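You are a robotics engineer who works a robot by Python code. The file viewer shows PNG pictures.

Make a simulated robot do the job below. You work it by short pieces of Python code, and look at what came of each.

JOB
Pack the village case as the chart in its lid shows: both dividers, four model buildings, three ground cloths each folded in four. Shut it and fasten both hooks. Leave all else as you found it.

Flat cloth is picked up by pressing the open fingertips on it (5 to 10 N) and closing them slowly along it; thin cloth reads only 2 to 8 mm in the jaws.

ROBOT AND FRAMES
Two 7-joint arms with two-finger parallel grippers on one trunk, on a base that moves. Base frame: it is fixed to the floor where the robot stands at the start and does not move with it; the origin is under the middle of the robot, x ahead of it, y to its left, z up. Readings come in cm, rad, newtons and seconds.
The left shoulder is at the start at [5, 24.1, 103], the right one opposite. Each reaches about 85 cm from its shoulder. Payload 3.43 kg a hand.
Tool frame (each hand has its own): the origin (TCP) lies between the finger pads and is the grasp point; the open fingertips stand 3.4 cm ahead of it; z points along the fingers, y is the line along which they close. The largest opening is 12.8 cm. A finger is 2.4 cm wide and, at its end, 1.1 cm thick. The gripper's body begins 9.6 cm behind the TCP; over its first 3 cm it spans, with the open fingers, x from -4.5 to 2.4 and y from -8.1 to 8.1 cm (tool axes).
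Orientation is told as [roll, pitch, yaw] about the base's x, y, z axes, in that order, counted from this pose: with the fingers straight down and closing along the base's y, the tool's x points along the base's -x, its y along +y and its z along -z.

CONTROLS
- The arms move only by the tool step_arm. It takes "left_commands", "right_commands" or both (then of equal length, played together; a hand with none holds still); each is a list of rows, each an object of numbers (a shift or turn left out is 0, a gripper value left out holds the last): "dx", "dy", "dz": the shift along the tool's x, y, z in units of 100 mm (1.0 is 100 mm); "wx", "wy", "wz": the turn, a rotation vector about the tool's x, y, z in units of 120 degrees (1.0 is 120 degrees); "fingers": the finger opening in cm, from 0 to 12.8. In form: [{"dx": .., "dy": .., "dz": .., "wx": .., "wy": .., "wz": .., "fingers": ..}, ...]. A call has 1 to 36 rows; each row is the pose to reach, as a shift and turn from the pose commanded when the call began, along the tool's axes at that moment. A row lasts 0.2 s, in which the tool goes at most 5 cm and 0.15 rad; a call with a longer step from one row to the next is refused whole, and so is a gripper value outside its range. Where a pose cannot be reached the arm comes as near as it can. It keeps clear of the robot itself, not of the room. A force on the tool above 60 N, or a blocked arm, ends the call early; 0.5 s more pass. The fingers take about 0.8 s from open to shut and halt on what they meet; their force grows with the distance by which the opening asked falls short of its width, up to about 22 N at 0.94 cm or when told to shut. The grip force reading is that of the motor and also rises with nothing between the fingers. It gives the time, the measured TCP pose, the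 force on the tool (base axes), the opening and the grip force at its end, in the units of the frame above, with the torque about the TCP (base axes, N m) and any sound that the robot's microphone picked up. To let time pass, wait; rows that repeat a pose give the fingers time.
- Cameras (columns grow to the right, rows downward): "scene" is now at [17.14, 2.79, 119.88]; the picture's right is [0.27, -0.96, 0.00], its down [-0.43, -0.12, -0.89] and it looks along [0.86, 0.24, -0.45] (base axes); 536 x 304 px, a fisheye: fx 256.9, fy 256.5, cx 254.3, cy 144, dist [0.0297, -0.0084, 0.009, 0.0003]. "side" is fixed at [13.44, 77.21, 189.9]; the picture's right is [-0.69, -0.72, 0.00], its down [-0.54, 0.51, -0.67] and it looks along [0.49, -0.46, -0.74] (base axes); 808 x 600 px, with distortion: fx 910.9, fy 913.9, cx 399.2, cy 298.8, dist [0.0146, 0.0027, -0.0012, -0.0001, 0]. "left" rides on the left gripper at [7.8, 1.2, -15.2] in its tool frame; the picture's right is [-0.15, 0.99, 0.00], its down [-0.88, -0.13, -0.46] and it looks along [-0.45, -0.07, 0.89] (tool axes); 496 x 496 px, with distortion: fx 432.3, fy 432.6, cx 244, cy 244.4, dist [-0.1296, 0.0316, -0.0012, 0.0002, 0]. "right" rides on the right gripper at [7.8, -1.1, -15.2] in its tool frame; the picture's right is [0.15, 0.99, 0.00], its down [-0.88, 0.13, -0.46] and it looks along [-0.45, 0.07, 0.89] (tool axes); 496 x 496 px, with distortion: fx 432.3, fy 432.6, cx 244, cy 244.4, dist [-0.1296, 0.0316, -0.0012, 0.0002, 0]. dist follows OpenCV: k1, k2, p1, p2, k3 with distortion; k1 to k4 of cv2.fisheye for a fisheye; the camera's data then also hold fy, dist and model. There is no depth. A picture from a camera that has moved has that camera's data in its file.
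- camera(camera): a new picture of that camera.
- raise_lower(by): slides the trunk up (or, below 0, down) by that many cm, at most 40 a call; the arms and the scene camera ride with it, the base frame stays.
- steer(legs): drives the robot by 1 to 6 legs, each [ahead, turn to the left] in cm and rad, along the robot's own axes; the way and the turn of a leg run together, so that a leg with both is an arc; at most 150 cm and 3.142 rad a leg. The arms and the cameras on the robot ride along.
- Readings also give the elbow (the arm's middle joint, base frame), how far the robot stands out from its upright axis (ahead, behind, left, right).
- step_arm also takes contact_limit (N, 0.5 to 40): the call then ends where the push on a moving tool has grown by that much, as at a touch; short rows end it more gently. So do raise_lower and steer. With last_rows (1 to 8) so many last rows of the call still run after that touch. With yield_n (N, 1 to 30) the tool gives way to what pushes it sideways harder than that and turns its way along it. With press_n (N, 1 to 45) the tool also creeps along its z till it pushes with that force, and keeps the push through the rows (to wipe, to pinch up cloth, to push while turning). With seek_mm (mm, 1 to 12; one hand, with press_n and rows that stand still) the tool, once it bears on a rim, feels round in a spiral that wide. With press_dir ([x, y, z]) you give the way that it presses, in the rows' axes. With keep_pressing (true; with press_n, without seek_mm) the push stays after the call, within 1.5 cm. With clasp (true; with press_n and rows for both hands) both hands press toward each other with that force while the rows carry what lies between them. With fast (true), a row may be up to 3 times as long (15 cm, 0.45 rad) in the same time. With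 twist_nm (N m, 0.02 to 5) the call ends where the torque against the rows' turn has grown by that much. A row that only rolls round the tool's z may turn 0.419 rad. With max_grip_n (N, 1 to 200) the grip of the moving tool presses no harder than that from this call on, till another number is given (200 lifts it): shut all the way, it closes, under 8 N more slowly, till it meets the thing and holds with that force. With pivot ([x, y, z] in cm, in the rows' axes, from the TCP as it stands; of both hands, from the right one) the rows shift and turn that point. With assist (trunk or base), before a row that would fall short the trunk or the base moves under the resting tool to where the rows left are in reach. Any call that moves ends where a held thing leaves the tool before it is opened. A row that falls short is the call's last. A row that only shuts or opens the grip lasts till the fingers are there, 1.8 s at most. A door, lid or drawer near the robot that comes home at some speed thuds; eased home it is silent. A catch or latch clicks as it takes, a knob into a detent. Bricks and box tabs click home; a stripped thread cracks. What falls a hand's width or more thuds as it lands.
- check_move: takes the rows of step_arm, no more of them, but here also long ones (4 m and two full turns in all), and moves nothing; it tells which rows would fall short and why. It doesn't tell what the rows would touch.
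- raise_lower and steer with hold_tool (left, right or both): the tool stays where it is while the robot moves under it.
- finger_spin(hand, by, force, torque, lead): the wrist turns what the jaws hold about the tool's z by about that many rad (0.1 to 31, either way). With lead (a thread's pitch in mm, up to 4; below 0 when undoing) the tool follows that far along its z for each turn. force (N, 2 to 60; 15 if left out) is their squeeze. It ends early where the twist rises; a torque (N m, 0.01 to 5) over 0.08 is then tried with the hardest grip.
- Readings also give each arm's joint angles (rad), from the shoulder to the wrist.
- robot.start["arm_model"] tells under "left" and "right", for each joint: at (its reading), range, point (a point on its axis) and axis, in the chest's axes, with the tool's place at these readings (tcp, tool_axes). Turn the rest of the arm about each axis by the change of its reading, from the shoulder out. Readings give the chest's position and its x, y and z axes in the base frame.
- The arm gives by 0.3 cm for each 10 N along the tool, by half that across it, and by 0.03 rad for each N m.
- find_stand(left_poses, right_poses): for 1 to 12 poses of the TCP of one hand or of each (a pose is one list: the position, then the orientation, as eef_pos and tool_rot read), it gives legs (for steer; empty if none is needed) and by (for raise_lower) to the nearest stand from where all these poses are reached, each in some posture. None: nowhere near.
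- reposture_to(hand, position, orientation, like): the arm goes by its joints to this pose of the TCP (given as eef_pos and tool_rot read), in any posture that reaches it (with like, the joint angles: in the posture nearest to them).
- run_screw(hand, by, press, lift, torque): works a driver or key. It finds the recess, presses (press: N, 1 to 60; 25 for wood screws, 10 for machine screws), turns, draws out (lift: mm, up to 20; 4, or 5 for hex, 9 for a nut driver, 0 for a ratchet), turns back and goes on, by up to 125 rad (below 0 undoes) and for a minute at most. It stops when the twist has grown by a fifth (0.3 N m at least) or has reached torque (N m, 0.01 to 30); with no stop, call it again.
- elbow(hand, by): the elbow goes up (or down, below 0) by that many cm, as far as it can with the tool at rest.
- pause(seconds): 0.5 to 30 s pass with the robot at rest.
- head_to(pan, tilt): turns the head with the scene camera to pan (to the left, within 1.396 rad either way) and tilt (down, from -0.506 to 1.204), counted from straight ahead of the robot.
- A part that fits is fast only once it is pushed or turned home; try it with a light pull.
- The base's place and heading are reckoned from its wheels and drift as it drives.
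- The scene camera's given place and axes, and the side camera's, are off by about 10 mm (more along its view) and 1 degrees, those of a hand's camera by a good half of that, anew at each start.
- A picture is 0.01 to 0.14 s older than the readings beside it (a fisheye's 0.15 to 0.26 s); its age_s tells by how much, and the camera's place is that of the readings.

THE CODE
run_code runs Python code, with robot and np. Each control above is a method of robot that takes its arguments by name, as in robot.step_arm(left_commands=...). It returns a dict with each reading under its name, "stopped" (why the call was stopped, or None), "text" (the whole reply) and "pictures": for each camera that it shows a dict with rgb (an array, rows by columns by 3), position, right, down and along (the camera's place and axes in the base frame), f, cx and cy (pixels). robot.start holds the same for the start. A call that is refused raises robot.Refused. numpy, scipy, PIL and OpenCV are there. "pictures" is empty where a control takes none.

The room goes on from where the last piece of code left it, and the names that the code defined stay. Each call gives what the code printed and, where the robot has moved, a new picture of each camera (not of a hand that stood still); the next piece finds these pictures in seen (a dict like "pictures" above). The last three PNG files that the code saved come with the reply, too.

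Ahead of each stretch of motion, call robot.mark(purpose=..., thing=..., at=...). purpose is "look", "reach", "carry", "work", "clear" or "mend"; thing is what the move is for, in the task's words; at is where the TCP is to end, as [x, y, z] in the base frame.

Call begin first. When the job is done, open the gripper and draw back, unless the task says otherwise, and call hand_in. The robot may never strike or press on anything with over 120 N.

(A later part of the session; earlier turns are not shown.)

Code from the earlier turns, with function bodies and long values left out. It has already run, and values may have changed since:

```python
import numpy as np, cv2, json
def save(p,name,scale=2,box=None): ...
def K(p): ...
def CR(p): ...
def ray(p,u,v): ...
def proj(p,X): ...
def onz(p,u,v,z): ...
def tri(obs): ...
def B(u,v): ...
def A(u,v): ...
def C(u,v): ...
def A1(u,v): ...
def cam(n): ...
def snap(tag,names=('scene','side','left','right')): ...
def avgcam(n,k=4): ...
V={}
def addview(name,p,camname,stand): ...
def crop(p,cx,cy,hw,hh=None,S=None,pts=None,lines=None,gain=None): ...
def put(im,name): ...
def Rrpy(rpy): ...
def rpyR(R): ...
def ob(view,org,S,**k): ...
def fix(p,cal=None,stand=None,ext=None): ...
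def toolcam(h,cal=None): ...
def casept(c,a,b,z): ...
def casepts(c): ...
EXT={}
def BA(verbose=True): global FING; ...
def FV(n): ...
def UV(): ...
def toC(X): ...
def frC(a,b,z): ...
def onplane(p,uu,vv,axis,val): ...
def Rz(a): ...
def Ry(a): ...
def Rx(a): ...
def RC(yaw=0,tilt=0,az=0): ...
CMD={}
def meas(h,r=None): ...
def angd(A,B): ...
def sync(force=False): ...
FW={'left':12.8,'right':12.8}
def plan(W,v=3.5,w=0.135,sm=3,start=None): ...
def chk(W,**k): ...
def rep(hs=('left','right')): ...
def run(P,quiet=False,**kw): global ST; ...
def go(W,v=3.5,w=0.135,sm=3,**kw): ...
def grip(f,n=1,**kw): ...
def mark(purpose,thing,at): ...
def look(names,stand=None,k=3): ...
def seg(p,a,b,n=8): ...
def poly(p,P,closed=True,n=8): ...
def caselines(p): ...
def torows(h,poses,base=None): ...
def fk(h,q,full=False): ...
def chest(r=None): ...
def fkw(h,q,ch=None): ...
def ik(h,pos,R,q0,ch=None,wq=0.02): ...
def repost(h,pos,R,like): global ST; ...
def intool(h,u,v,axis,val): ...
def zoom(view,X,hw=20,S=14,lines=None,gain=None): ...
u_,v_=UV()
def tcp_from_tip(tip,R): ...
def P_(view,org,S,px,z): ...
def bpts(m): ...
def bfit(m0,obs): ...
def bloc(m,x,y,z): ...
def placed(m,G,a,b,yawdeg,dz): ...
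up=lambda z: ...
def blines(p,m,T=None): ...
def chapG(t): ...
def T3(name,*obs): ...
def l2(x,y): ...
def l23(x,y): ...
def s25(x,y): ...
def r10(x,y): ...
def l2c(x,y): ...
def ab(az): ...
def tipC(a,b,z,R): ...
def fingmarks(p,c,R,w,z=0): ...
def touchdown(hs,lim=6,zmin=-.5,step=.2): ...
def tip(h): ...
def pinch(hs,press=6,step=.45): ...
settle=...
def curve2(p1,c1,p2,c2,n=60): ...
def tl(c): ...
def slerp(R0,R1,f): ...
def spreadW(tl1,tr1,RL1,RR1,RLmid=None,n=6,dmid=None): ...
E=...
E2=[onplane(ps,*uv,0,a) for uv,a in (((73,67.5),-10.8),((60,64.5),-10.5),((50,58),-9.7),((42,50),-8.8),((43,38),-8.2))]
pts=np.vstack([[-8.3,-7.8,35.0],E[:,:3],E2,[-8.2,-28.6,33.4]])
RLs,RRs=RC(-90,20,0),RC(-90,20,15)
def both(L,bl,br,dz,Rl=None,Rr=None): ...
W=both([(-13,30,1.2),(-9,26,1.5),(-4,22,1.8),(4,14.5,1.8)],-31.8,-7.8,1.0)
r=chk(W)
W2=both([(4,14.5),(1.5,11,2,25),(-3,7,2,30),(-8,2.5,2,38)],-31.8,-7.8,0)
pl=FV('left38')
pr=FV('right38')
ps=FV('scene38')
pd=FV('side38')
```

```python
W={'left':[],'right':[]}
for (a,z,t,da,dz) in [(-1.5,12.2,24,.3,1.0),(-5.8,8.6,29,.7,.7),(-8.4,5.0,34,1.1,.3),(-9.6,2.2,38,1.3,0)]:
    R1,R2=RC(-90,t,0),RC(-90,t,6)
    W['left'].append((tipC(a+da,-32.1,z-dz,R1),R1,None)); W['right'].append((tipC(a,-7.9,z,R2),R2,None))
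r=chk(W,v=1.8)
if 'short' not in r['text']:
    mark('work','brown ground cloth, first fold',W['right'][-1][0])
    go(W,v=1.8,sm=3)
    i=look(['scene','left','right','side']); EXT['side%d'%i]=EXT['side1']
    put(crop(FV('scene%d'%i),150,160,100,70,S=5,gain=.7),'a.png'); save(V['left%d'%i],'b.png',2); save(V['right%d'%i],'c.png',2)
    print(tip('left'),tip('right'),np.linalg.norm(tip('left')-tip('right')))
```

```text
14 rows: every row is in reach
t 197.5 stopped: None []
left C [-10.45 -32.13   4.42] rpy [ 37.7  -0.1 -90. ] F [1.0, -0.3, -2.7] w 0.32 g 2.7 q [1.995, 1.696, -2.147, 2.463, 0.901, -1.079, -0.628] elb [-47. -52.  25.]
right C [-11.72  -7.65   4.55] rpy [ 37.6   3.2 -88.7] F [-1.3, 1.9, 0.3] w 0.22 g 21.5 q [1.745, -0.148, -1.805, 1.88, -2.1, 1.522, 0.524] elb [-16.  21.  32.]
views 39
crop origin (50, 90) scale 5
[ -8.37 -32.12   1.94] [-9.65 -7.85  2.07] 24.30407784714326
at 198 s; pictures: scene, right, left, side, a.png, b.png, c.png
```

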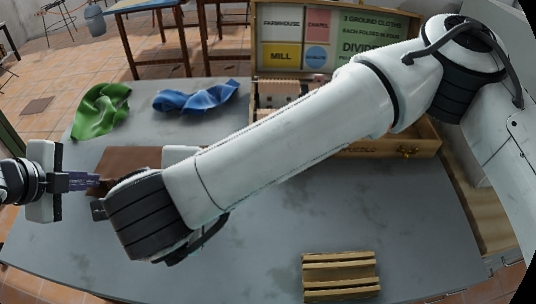

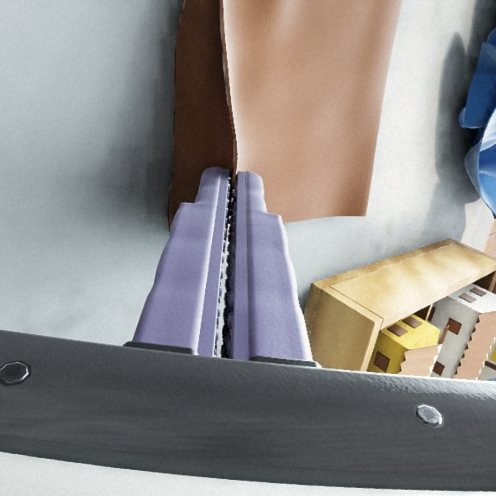

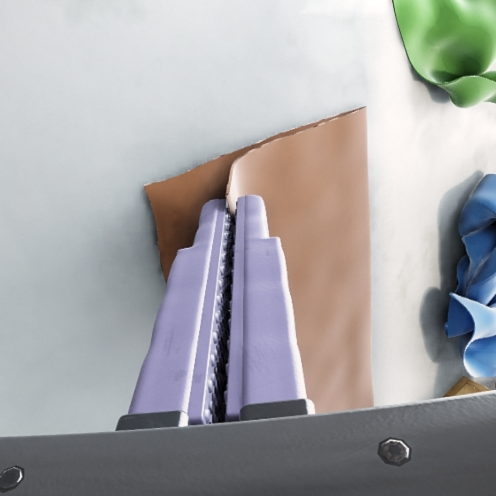

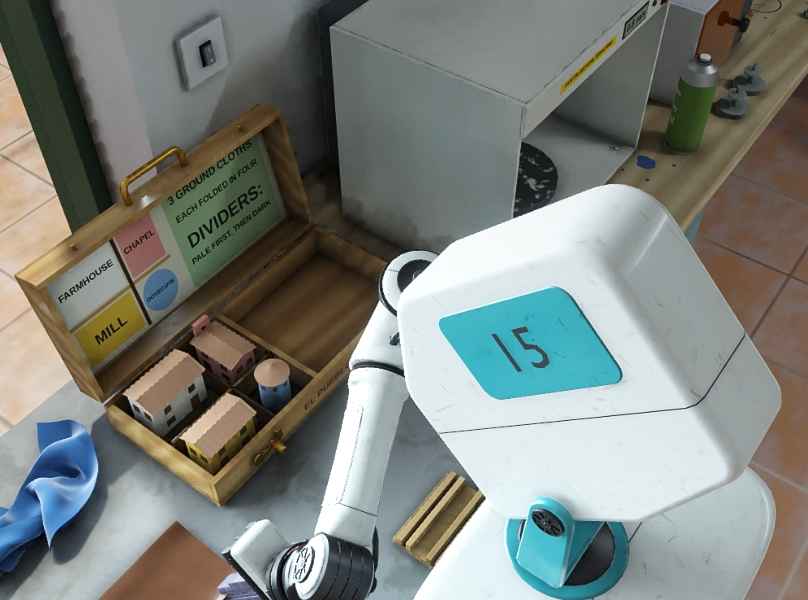

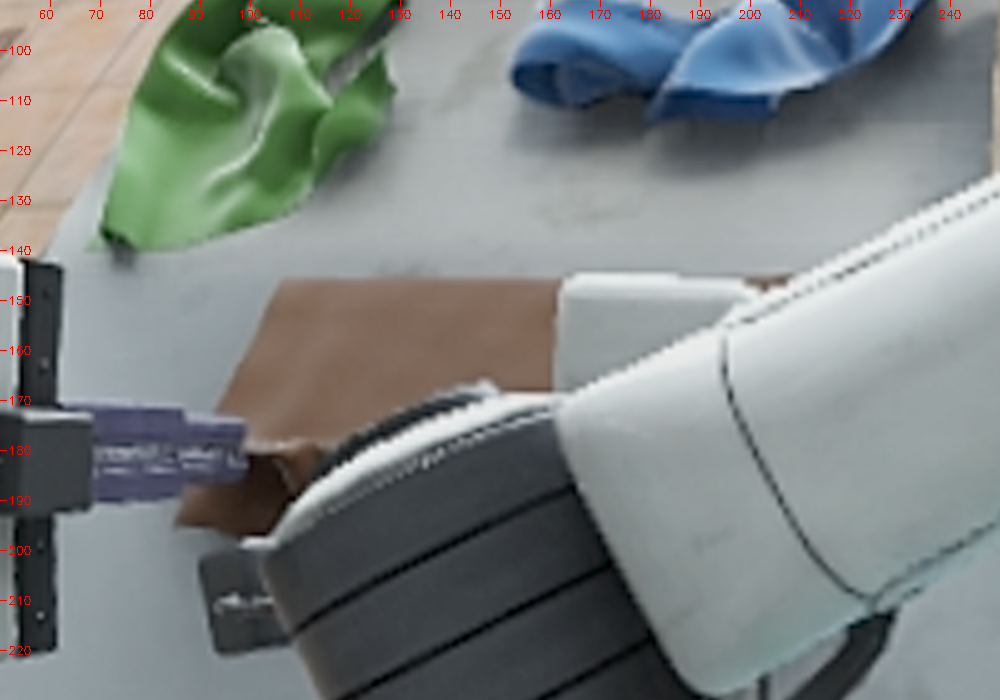

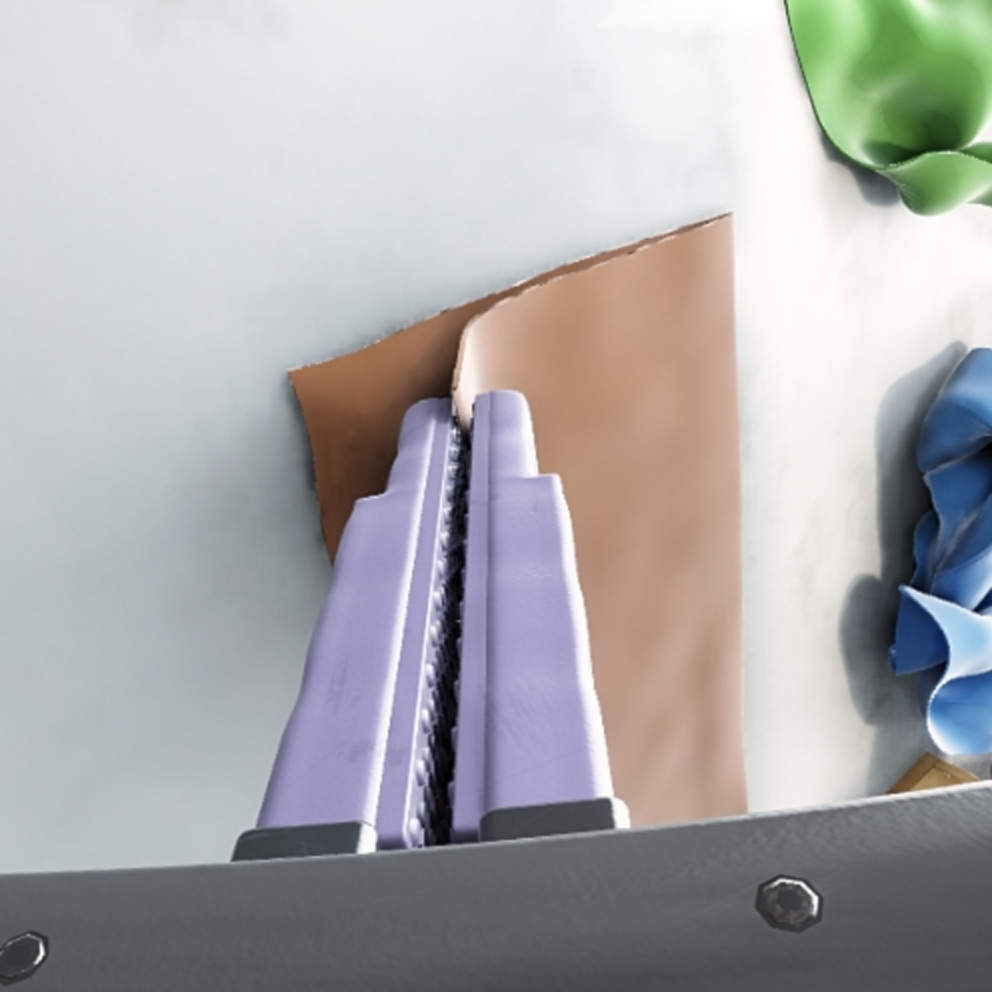

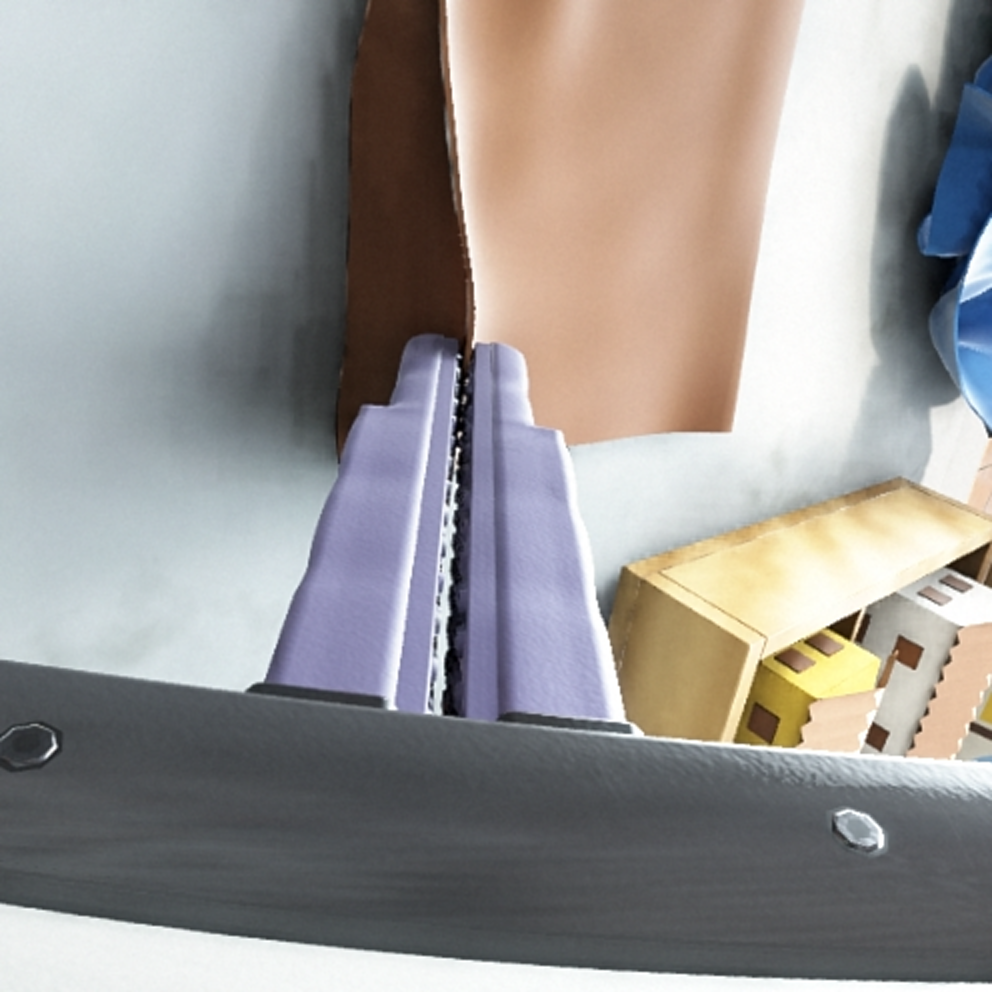

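```python
pl=FV('left39');pr=FV('right39');ps=FV('scene39');pd=FV('side39')
print('fold L',onplane(pl,366,107,2,0.05).round(2),onplane(pl,373,400,2,0.05).round(2),'C',onplane(pl,144,186,2,0).round(2))
print('fold R',onplane(pr,366,216,2,0.05).round(2),onplane(pr,401,0,2,0.05).round(2),onplane(pd,178,520.5,2,0.05).round(2))
print('near edge',onplane(pr,184,0,2,0).round(2),onplane(pr,168,220,2,0).round(2))
T3('foldL',('left39',366,107),('scene39',106,146));T3('foldR',('right39',366,216),('side39',178,520.5))
put(crop(pl,260,160,120,80,S=4,gain=1.5),'a.png')
```

```text
fold L [  3.38 -34.64   0.05] [ 3.78 -9.54  0.05] C [-11.35 -34.52   0.  ]
fold R [ 4.42 -4.47  0.05] [  2.86 -18.31   0.05] [ 2.97 -4.72  0.05]
near edge [-11.56 -15.65   0.  ] [-11.56  -6.31   0.  ]
foldL [  2.5 -34.8   0.6] [0.14 0.14]
foldR [ 2.2 -5.2  1.5] [0.08 0.08]
crop origin (140, 80) scale 4
at 198 s; pictures: a.png
```

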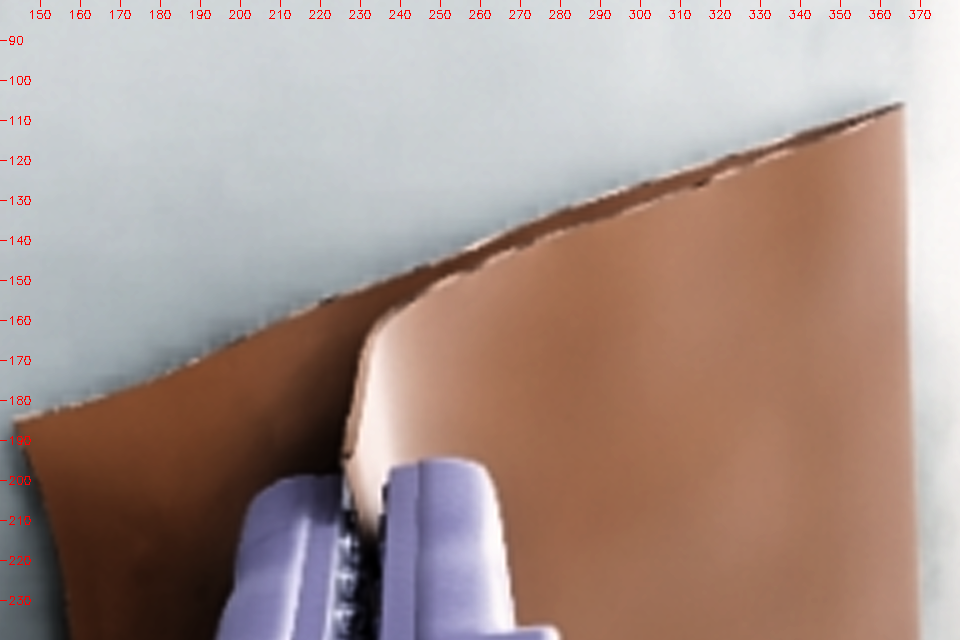

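```python
(PL,RL),(PR,RR)=CMD['left'],CMD['right']
RL2=RC(0,4,90); RR2=RC(-20,15,20)
W={'left':[(PL-3.5*RL[:,2],RL,4.0,1.8),(tipC(-8,-33,9,RC(-60,25,0)),RC(-60,25,0),4.0),(tipC(-4.2,-33.0,7,RL2),RL2,4.0)],
   'right':[(PR-3.5*RR[:,2],RR,3.0,1.8),(tipC(-9,0,13,RC(-70,28,10)),RC(-70,28,10),4.0),(tipC(-6,20,19,RR2),RR2,4.5)]}
r=chk(W)
if 'short' not in r['text']:
    mark('clear','brown ground cloth, first fold',W['right'][0][0])
    grip({'left':2.6,'right':2.4})
    mark('reach','brown ground cloth, second fold',W['left'][-1][0])
    go(W)
    i=look(['scene','left','side']); EXT['side%d'%i]=EXT['side1']
    put(crop(FV('scene%d'%i),150,160,100,70,S=5,gain=.7),'a.png'); save(V['left%d'%i],'b.png',2)
```

```text
17 rows: every row is in reach
t 198.3 stopped: None []
left C [-10.45 -32.13   4.43] rpy [ 37.7  -0.1 -90. ] F [1.0, -0.5, -2.4] w 2.63 g 0.2 q [1.997, 1.696, -2.149, 2.463, 0.901, -1.079, -0.628] elb [-47. -52.  25.]
right C [-11.7   -7.64   4.56] rpy [ 37.6   3.2 -88.8] F [-1.2, 1.9, 0.4] w 2.41 g 0.0 q [1.745, -0.148, -1.805, 1.88, -2.1, 1.522, 0.522] elb [-16.  21.  32.]
t 202.3 stopped: None []
left C [ -4.22 -32.84   9.9 ] rpy [ 3.8 -0.1  0.1] F [-1.3, 0.4, 0.0] w 3.82 g 0.0 q [2.039, 1.042, -1.986, 1.695, 1.742, -1.574, 0.613] elb [-30. -47.  34.]
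right C [-6.76 20.31 22.08] rpy [  9.4 -11.2 -20.9] F [-0.8, -0.5, 0.3] w 4.61 g 0.0 q [1.915, 0.789, -1.395, 1.899, -1.381, 1.703, -1.651] elb [-25.  48.  35.]
views 40
crop origin (50, 90) scale 5
at 202 s; pictures: scene, right, left, side, a.png, b.png
```

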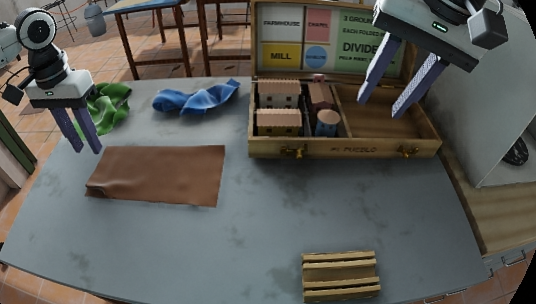

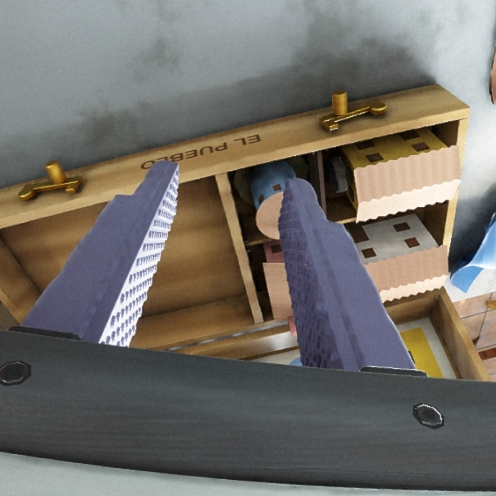

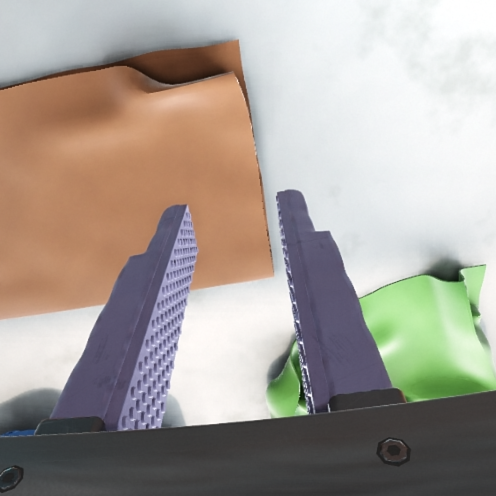

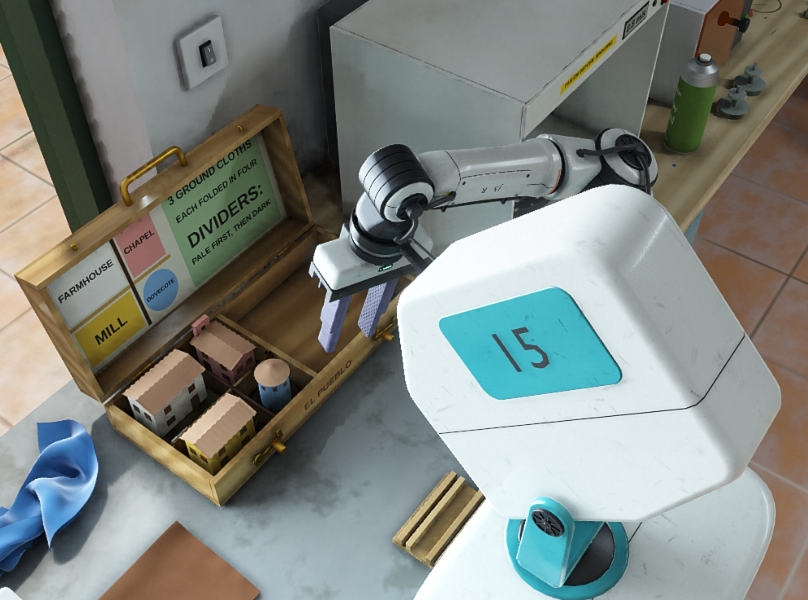

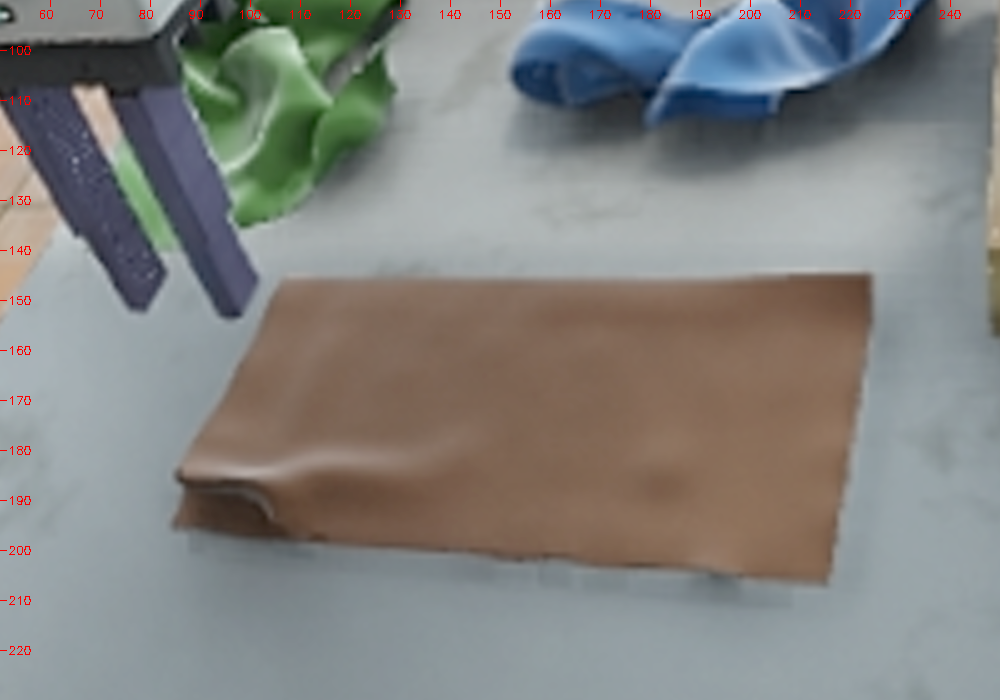

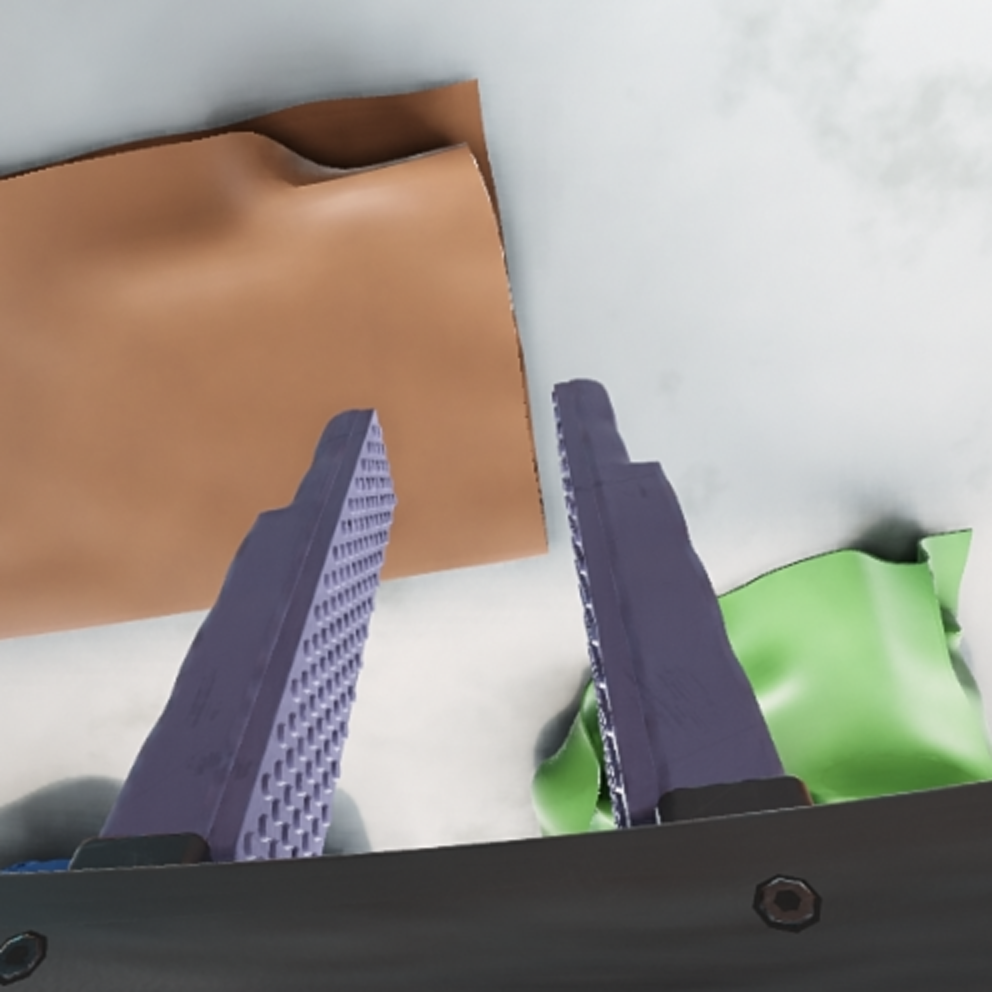

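```python
pl=FV('left40')
for uv in [(239,40),(250,130),(262,190),(273,276)]: print(onplane(pl,*uv,2,0.1).round(2))
RP=RC(0,4,-90)
mark('reach','brown ground cloth, second fold',tipC(-4.3,-32.6,0,RP))
go({'left':[(tipC(-4.3,-32.65,1.2,RP),RP,4.6)]},v=2.5)
touchdown(['left'],lim=6,zmin=-.4,step=.25)
i=look(['left']); put(crop(FV('left%d'%i),240,190,120,100,S=4,gain=1.3),'a.png')
```

```text
[-11.56 -34.68   0.1 ]
[ -6.78 -34.57   0.1 ]
[ -3.13 -34.77   0.1 ]
[  2.92 -34.72   0.1 ]
t 203.8 stopped: None []
left C [ -4.33 -32.94   4.14] rpy [-4.2  0.3  0. ] F [0.2, -0.7, 0.7] w 4.43 g 0.1 q [1.899, 1.114, -1.979, 1.672, 1.768, -1.414, 0.522] elb [-31. -48.  31.]
t 205.4 stopped: stopped in row 6 (left hand): the force on the tool changed by as much as was asked; the commanded pose now lies on the row's line, as far along as the tool got []
left C [ -4.32 -32.95   3.49] rpy [-4.1  0.2  0. ] F [-0.4, 0.1, 0.8] w 4.43 g 0.1 q [1.883, 1.114, -1.977, 1.674, 1.758, -1.4, 0.524] elb [-31. -48.  31.]
left tip [ -4.33 -32.7    0.31]
views 41
crop origin (120, 90) scale 4
at 205 s; pictures: scene, left, side, a.png
```

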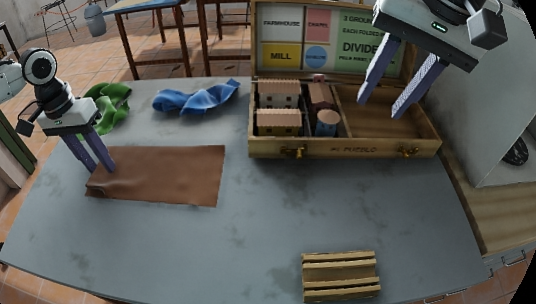

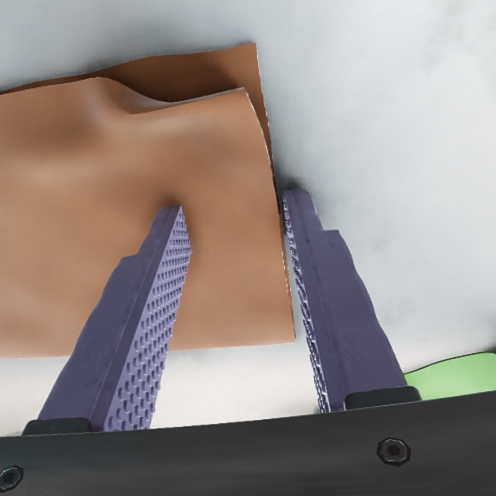

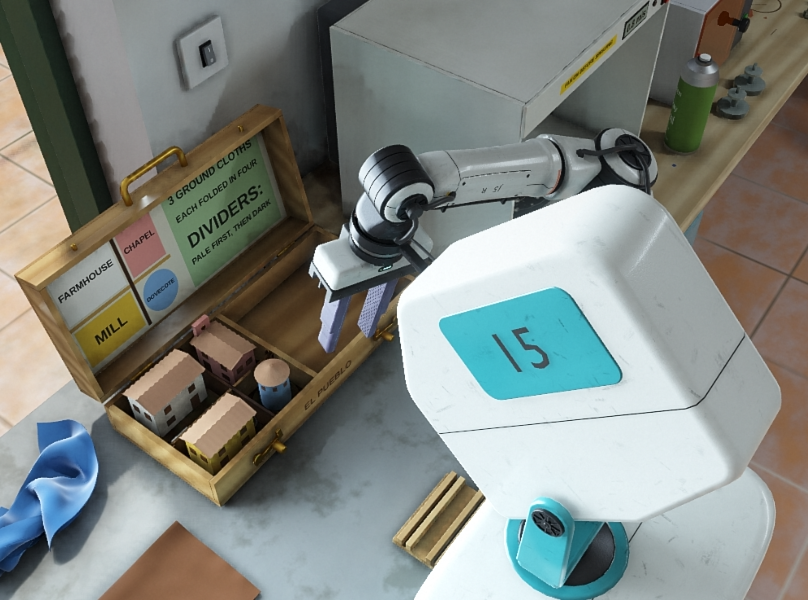

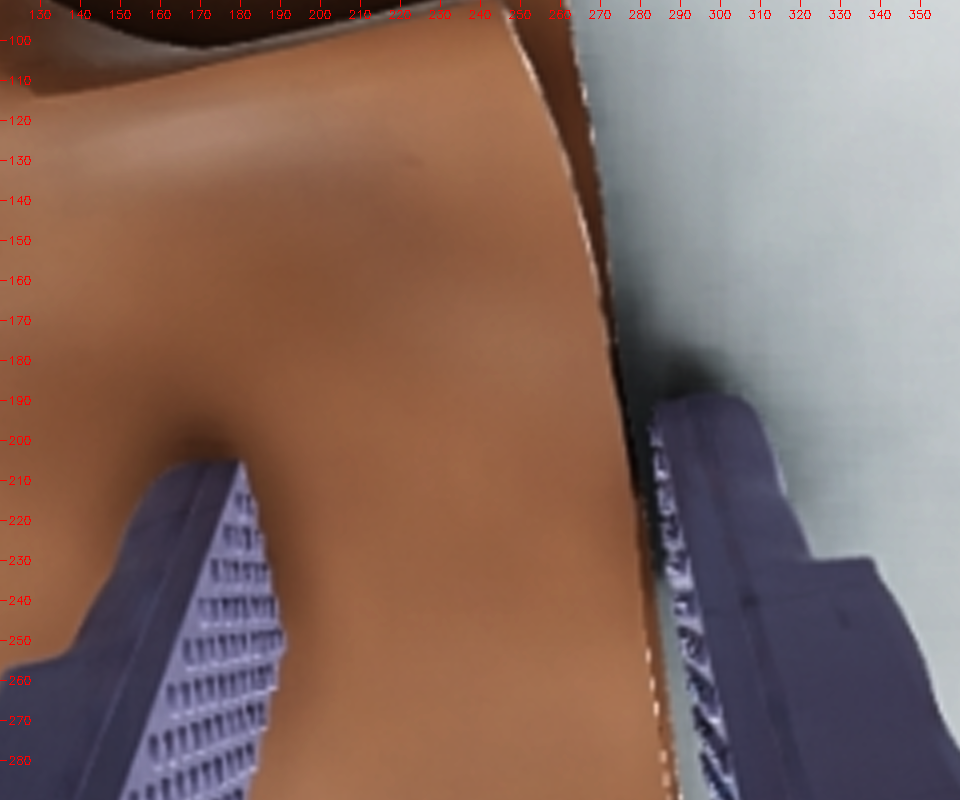

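```python
def pinch2(h,dirv,press=7,wend=.6,wlast=1.6,step=.5,roll=0):
    """close while the hand shifts along dirv so that the finger on that side stays put"""
    P,R=CMD[h]; w0=FW[h]; n=max(1,int(round((w0-wlast)/step))); rows=[(P,R,w0)]*3
    for k in range(1,n+1):
        w=w0+(wlast-w0)*k/n; rows.append((P+dirv*(w0-w)/2,R,w))
    e=P+dirv*(w0-wend)/2
    rows+=[(e,R,0)]*5
    run({h:rows},press_n=press); print(h,'tip',tip(h))
mark('work','brown ground cloth, pinch both layers',CMD['left'][0]+2*v_)
pinch2('left',v_)
i=look(['left','scene']); put(crop(FV('left%d'%i),240,190,160,160,S=3,gain=1.3),'a.png')
put(crop(FV('scene%d'%i),130,170,60,40,S=8,gain=.7),'b.png')
```

```text
t 208.3 stopped: None []
left C [ -4.36 -30.97   3.38] rpy [-4.1 -0.2  0. ] F [-1.1, 0.4, 6.1] w 0.9 g 3.3 q [1.869, 1.087, -1.965, 1.705, 1.751, -1.386, 0.581] elb [-30. -48.  31.]
left tip [ -4.34 -30.73   0.2 ]
views 42
crop origin (80, 30) scale 3
crop origin (70, 130) scale 8
at 208 s; pictures: scene, left, side, a.png, b.png
```

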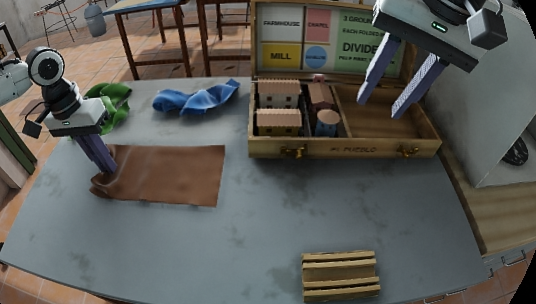

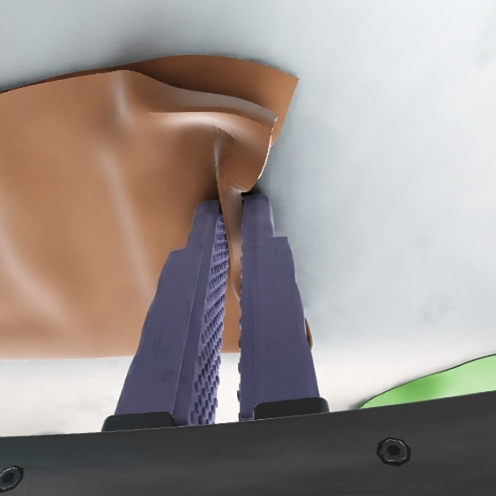

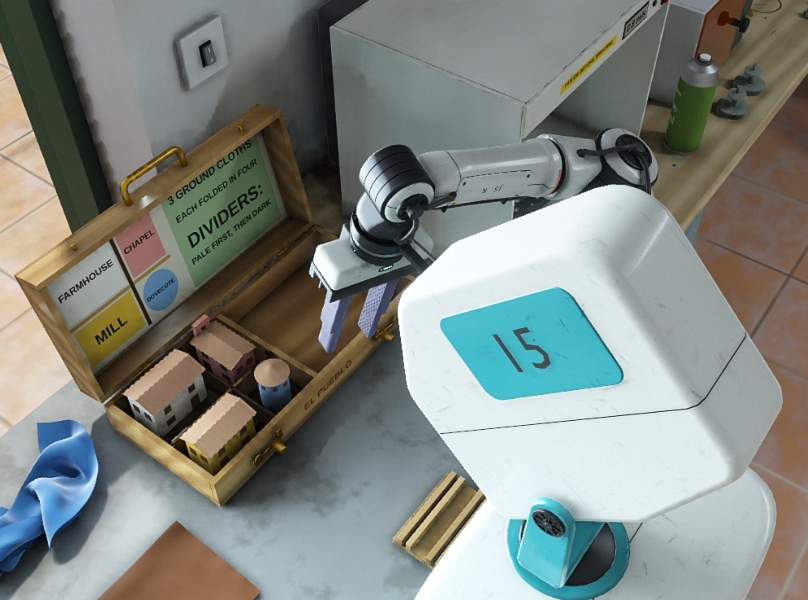

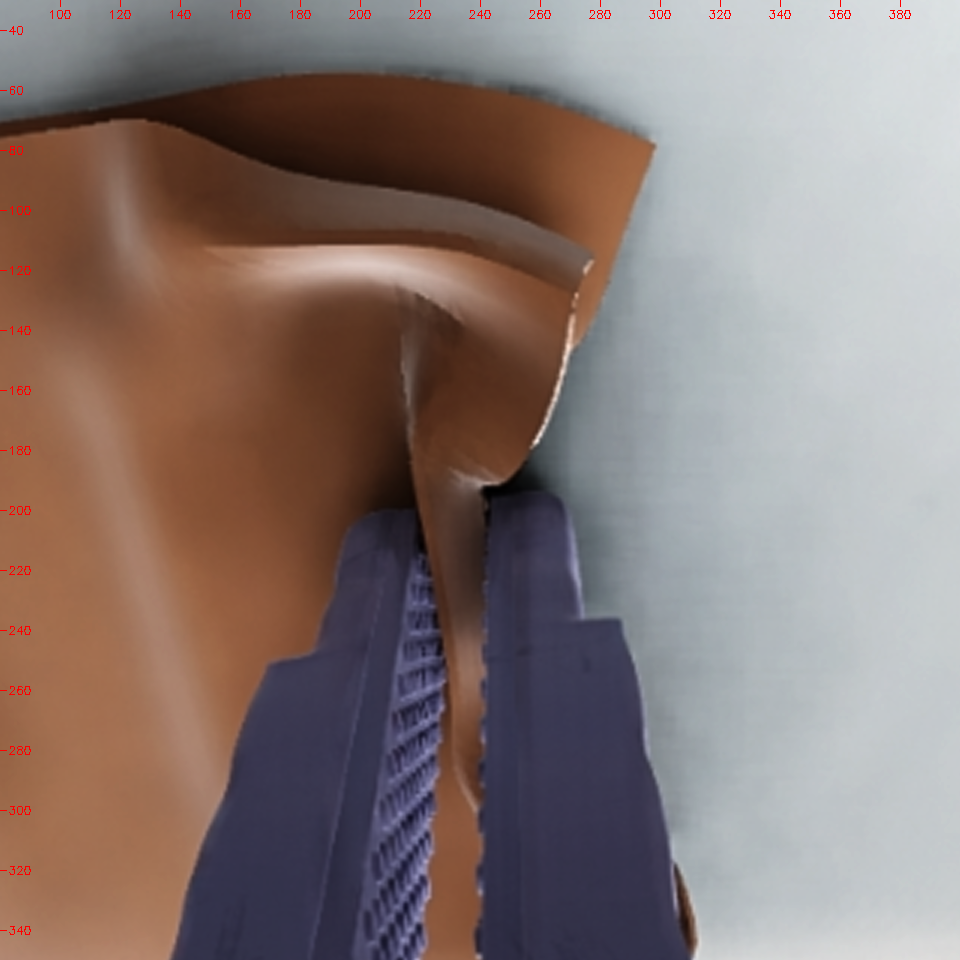

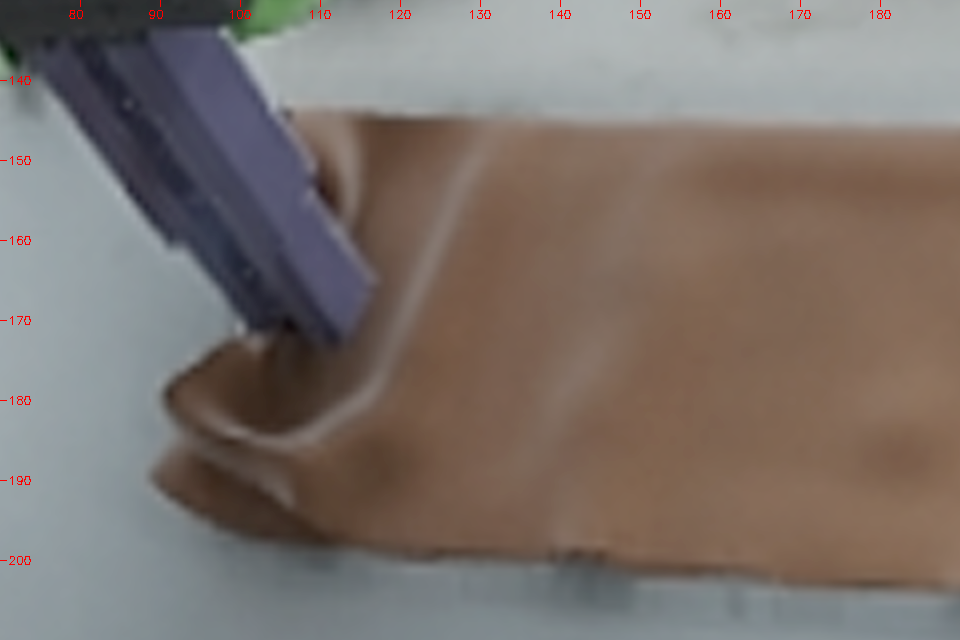

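```python
L=[]
for (b,z,t) in [(-29.8,3.5,0),(-26.5,7.6,8),(-21,9.6,16),(-16,8.4,24),(-12.8,5.2,30),(-11.4,2.2,34)]:
    R=RC(0,t,82); L.append((tipC(-4.3,b,z,R),R,None))
W={'left':L}
r=chk(W,v=1.8)
if 'short' not in r['text']:
    mark('work','brown ground cloth, second fold',L[-1][0])
    go(W,v=1.8)
    i=look(['scene','left','side']); EXT['side%d'%i]=EXT['side1']
    put(crop(FV('scene%d'%i),180,170,70,50,S=7,gain=.7),'a.png'); save(V['left%d'%i],'b.png',2)
```

```text
19 rows: every row is in reach
  off left 0.37 0.007
t 212.5 stopped: None []
left C [-4.49 -9.47  4.44] rpy [33.6 -4.1 -1.2] F [0.4, 1.2, -1.3] w 0.54 g 19.6 q [1.848, 0.12, -2.019, 1.524, 1.662, -1.733, 1.312] elb [-16. -23.  35.]
views 43
crop origin (110, 120) scale 7
at 212 s; pictures: scene, left, side, a.png, b.png
```

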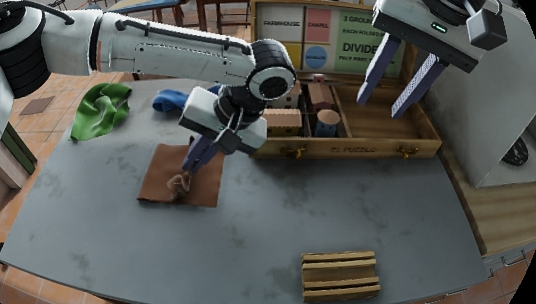

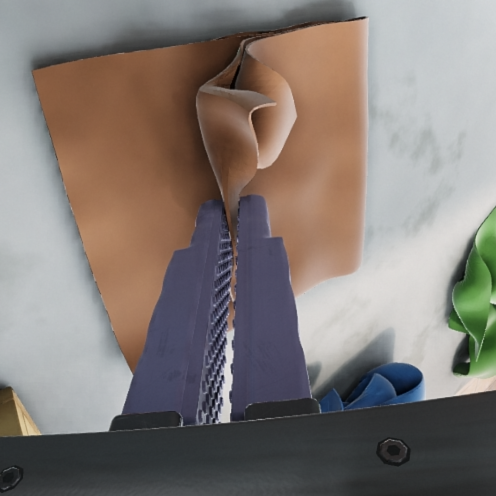

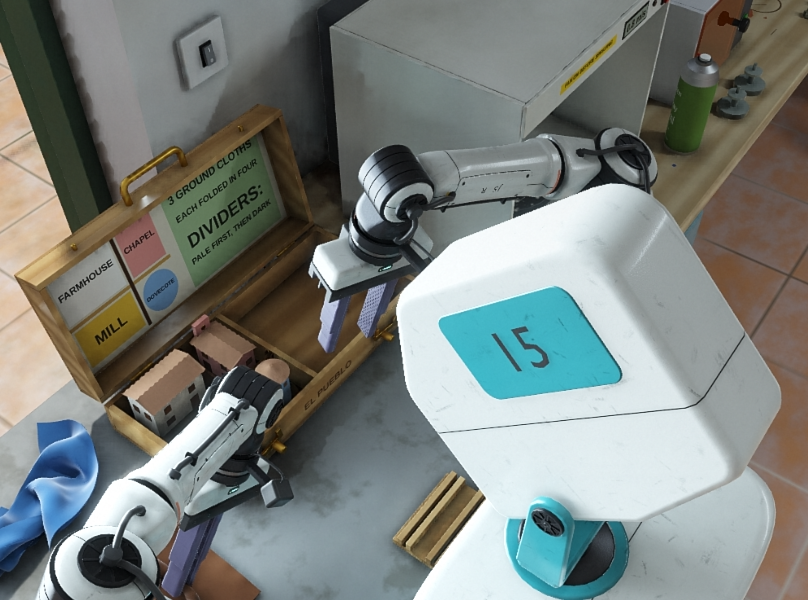

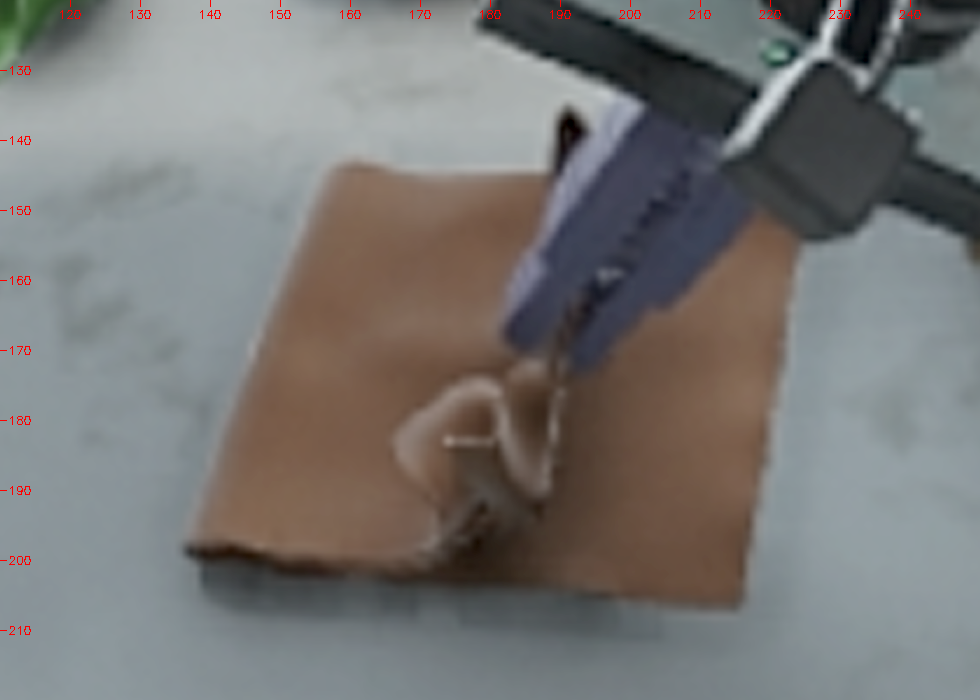

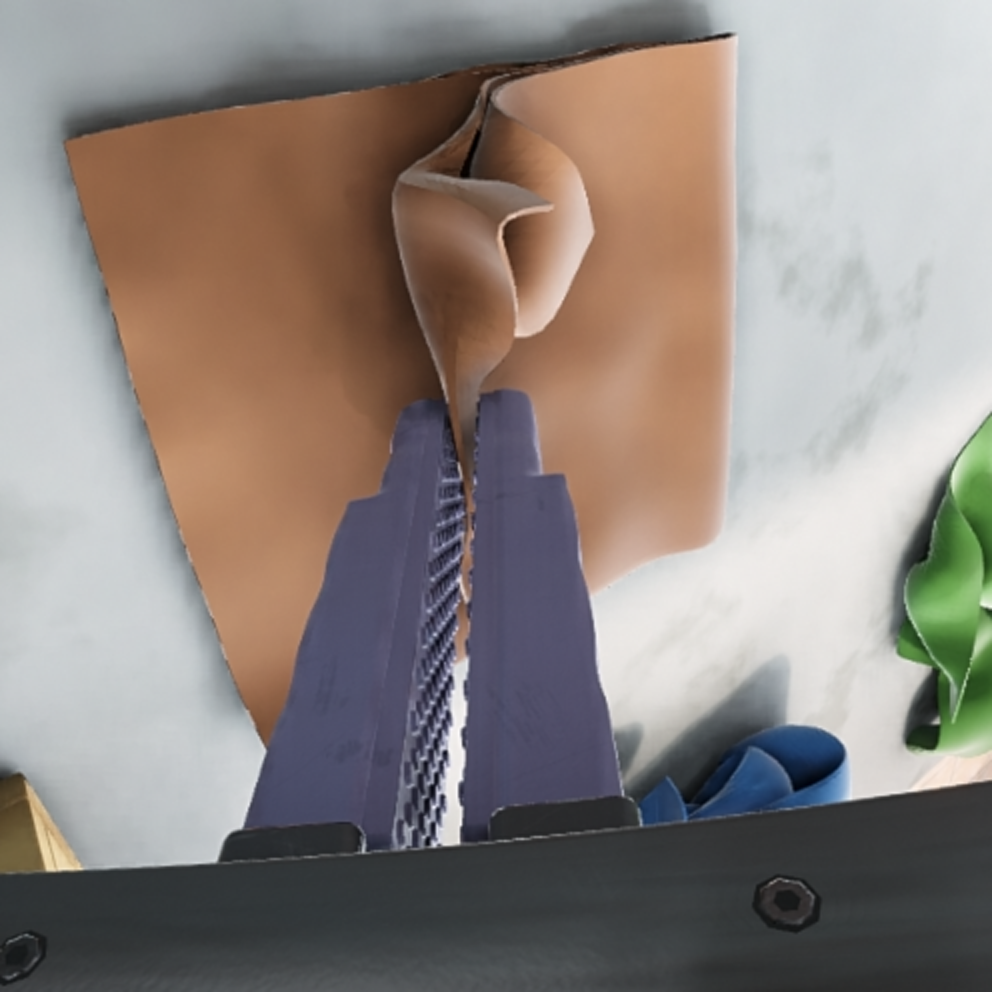

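```python
pl=FV('left43');ps=FV('scene43');pd=FV('side43')
T3('fold near',('left43',367,17),('scene43',137,198.5));T3('fold far',('left43',360,270),('scene43',158.5,143.5))
print(onplane(pl,32,70,2,.2).round(2))
T3('cornerA',('left43',276,104),('scene43',173.5,183));T3('apex',('left43',199,91),('scene43',187,191));T3('C',('left43',297,117),('scene43',166.5,183.5))
print(tip('left'))
put(crop(pl,250,120,100,110,S=5,gain=1.2),'a.png')
put(crop(pd,190,560,80,40,S=6,gain=.8),'b.png')
```

```text
fold near [-11.6 -21.2   0.6] [0.07 0.07]
fold far [  3.8 -20.9   0.2] [0.11 0.11]
[-12.16  -5.24   0.2 ]
cornerA [ -9.2 -13.3   3.1] [0.14 0.14]
apex [-10.3 -10.6   2.2] [0.21 0.21]
C [ -7.9 -15.7   1.1] [0.03 0.03]
[ -4.25 -11.34   1.83]
crop origin (150, 10) scale 5
crop origin (110, 520) scale 6
at 212 s; pictures: a.png, b.png
```

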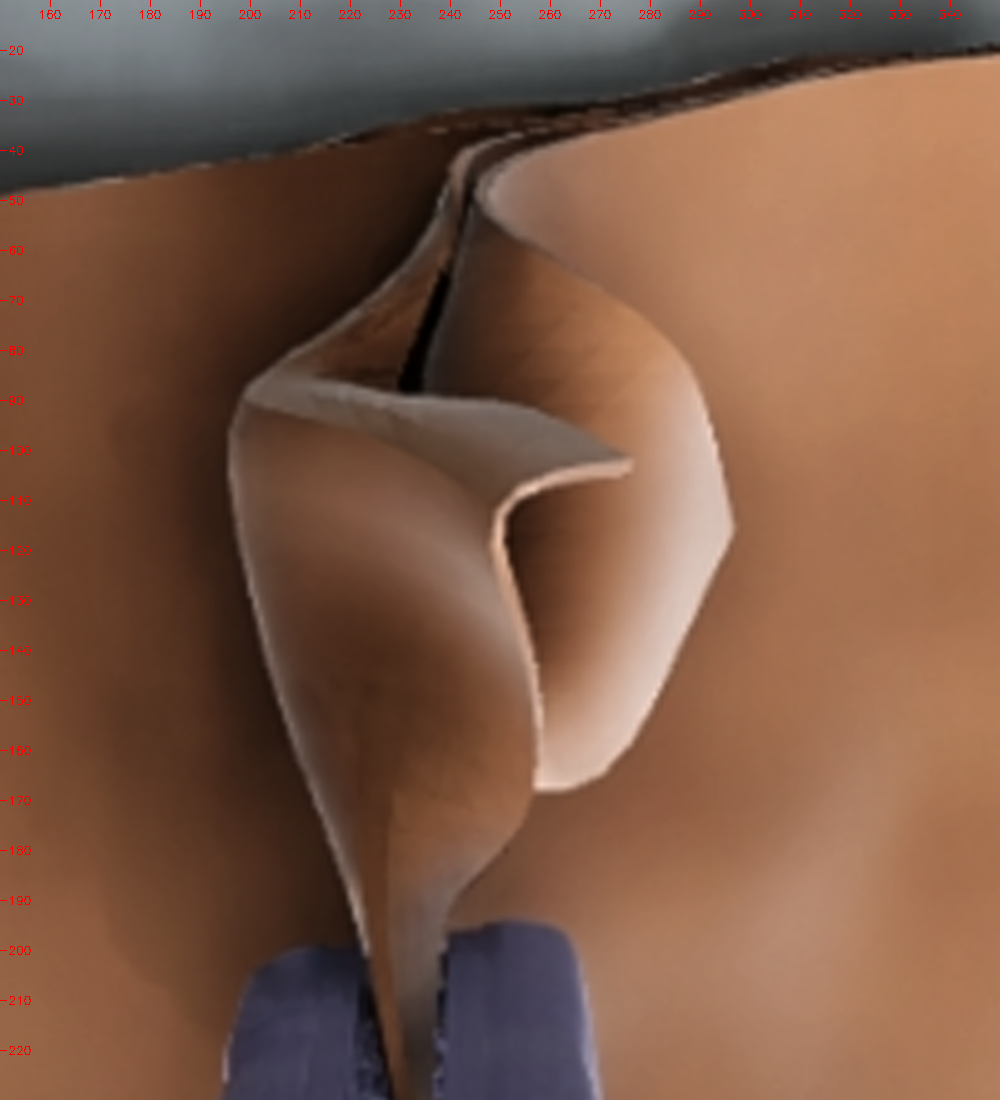

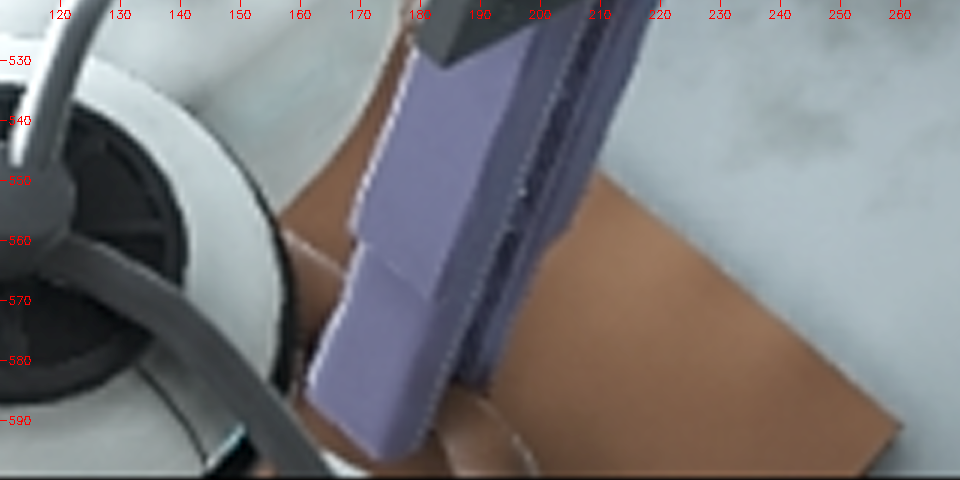

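```python
R=RC(0,34,80)
p1=tipC(-4.3,-9.0,2.6,R)
mark('work','brown ground cloth, second fold',p1)
go({'left':[(p1,R,None)]},v=1.2)
i=look(['left']); save(V['left%d'%i],'a.png',2)
mark('clear','brown ground cloth, second fold',p1)
grip({'left':3.4})
i=look(['scene','left','side']); EXT['side%d'%i]=EXT['side1']
put(crop(FV('scene%d'%i),180,170,70,50,S=7,gain=.7),'c.png'); save(V['left%d'%i],'b.png',2)
```

```text
t 213.7 stopped: None []
left C [-4.58 -7.1   4.86] rpy [33.4 -5.1 -1.3] F [-0.9, 1.5, -1.7] w 0.54 g 20.2 q [1.859, 0.054, -2.016, 1.48, 1.686, -1.733, 1.332] elb [-16. -21.  35.]
views 44
t 214.5 stopped: None []
left C [-4.6  -7.11  4.87] rpy [33.4 -5.1 -1.8] F [-1.1, 1.1, -1.6] w 3.46 g 0.0 q [1.861, 0.056, -2.014, 1.485, 1.682, -1.731, 1.328] elb [-16. -21.  35.]
views 45
crop origin (110, 120) scale 7
at 215 s; pictures: scene, left, side, a.png, c.png, b.png
```

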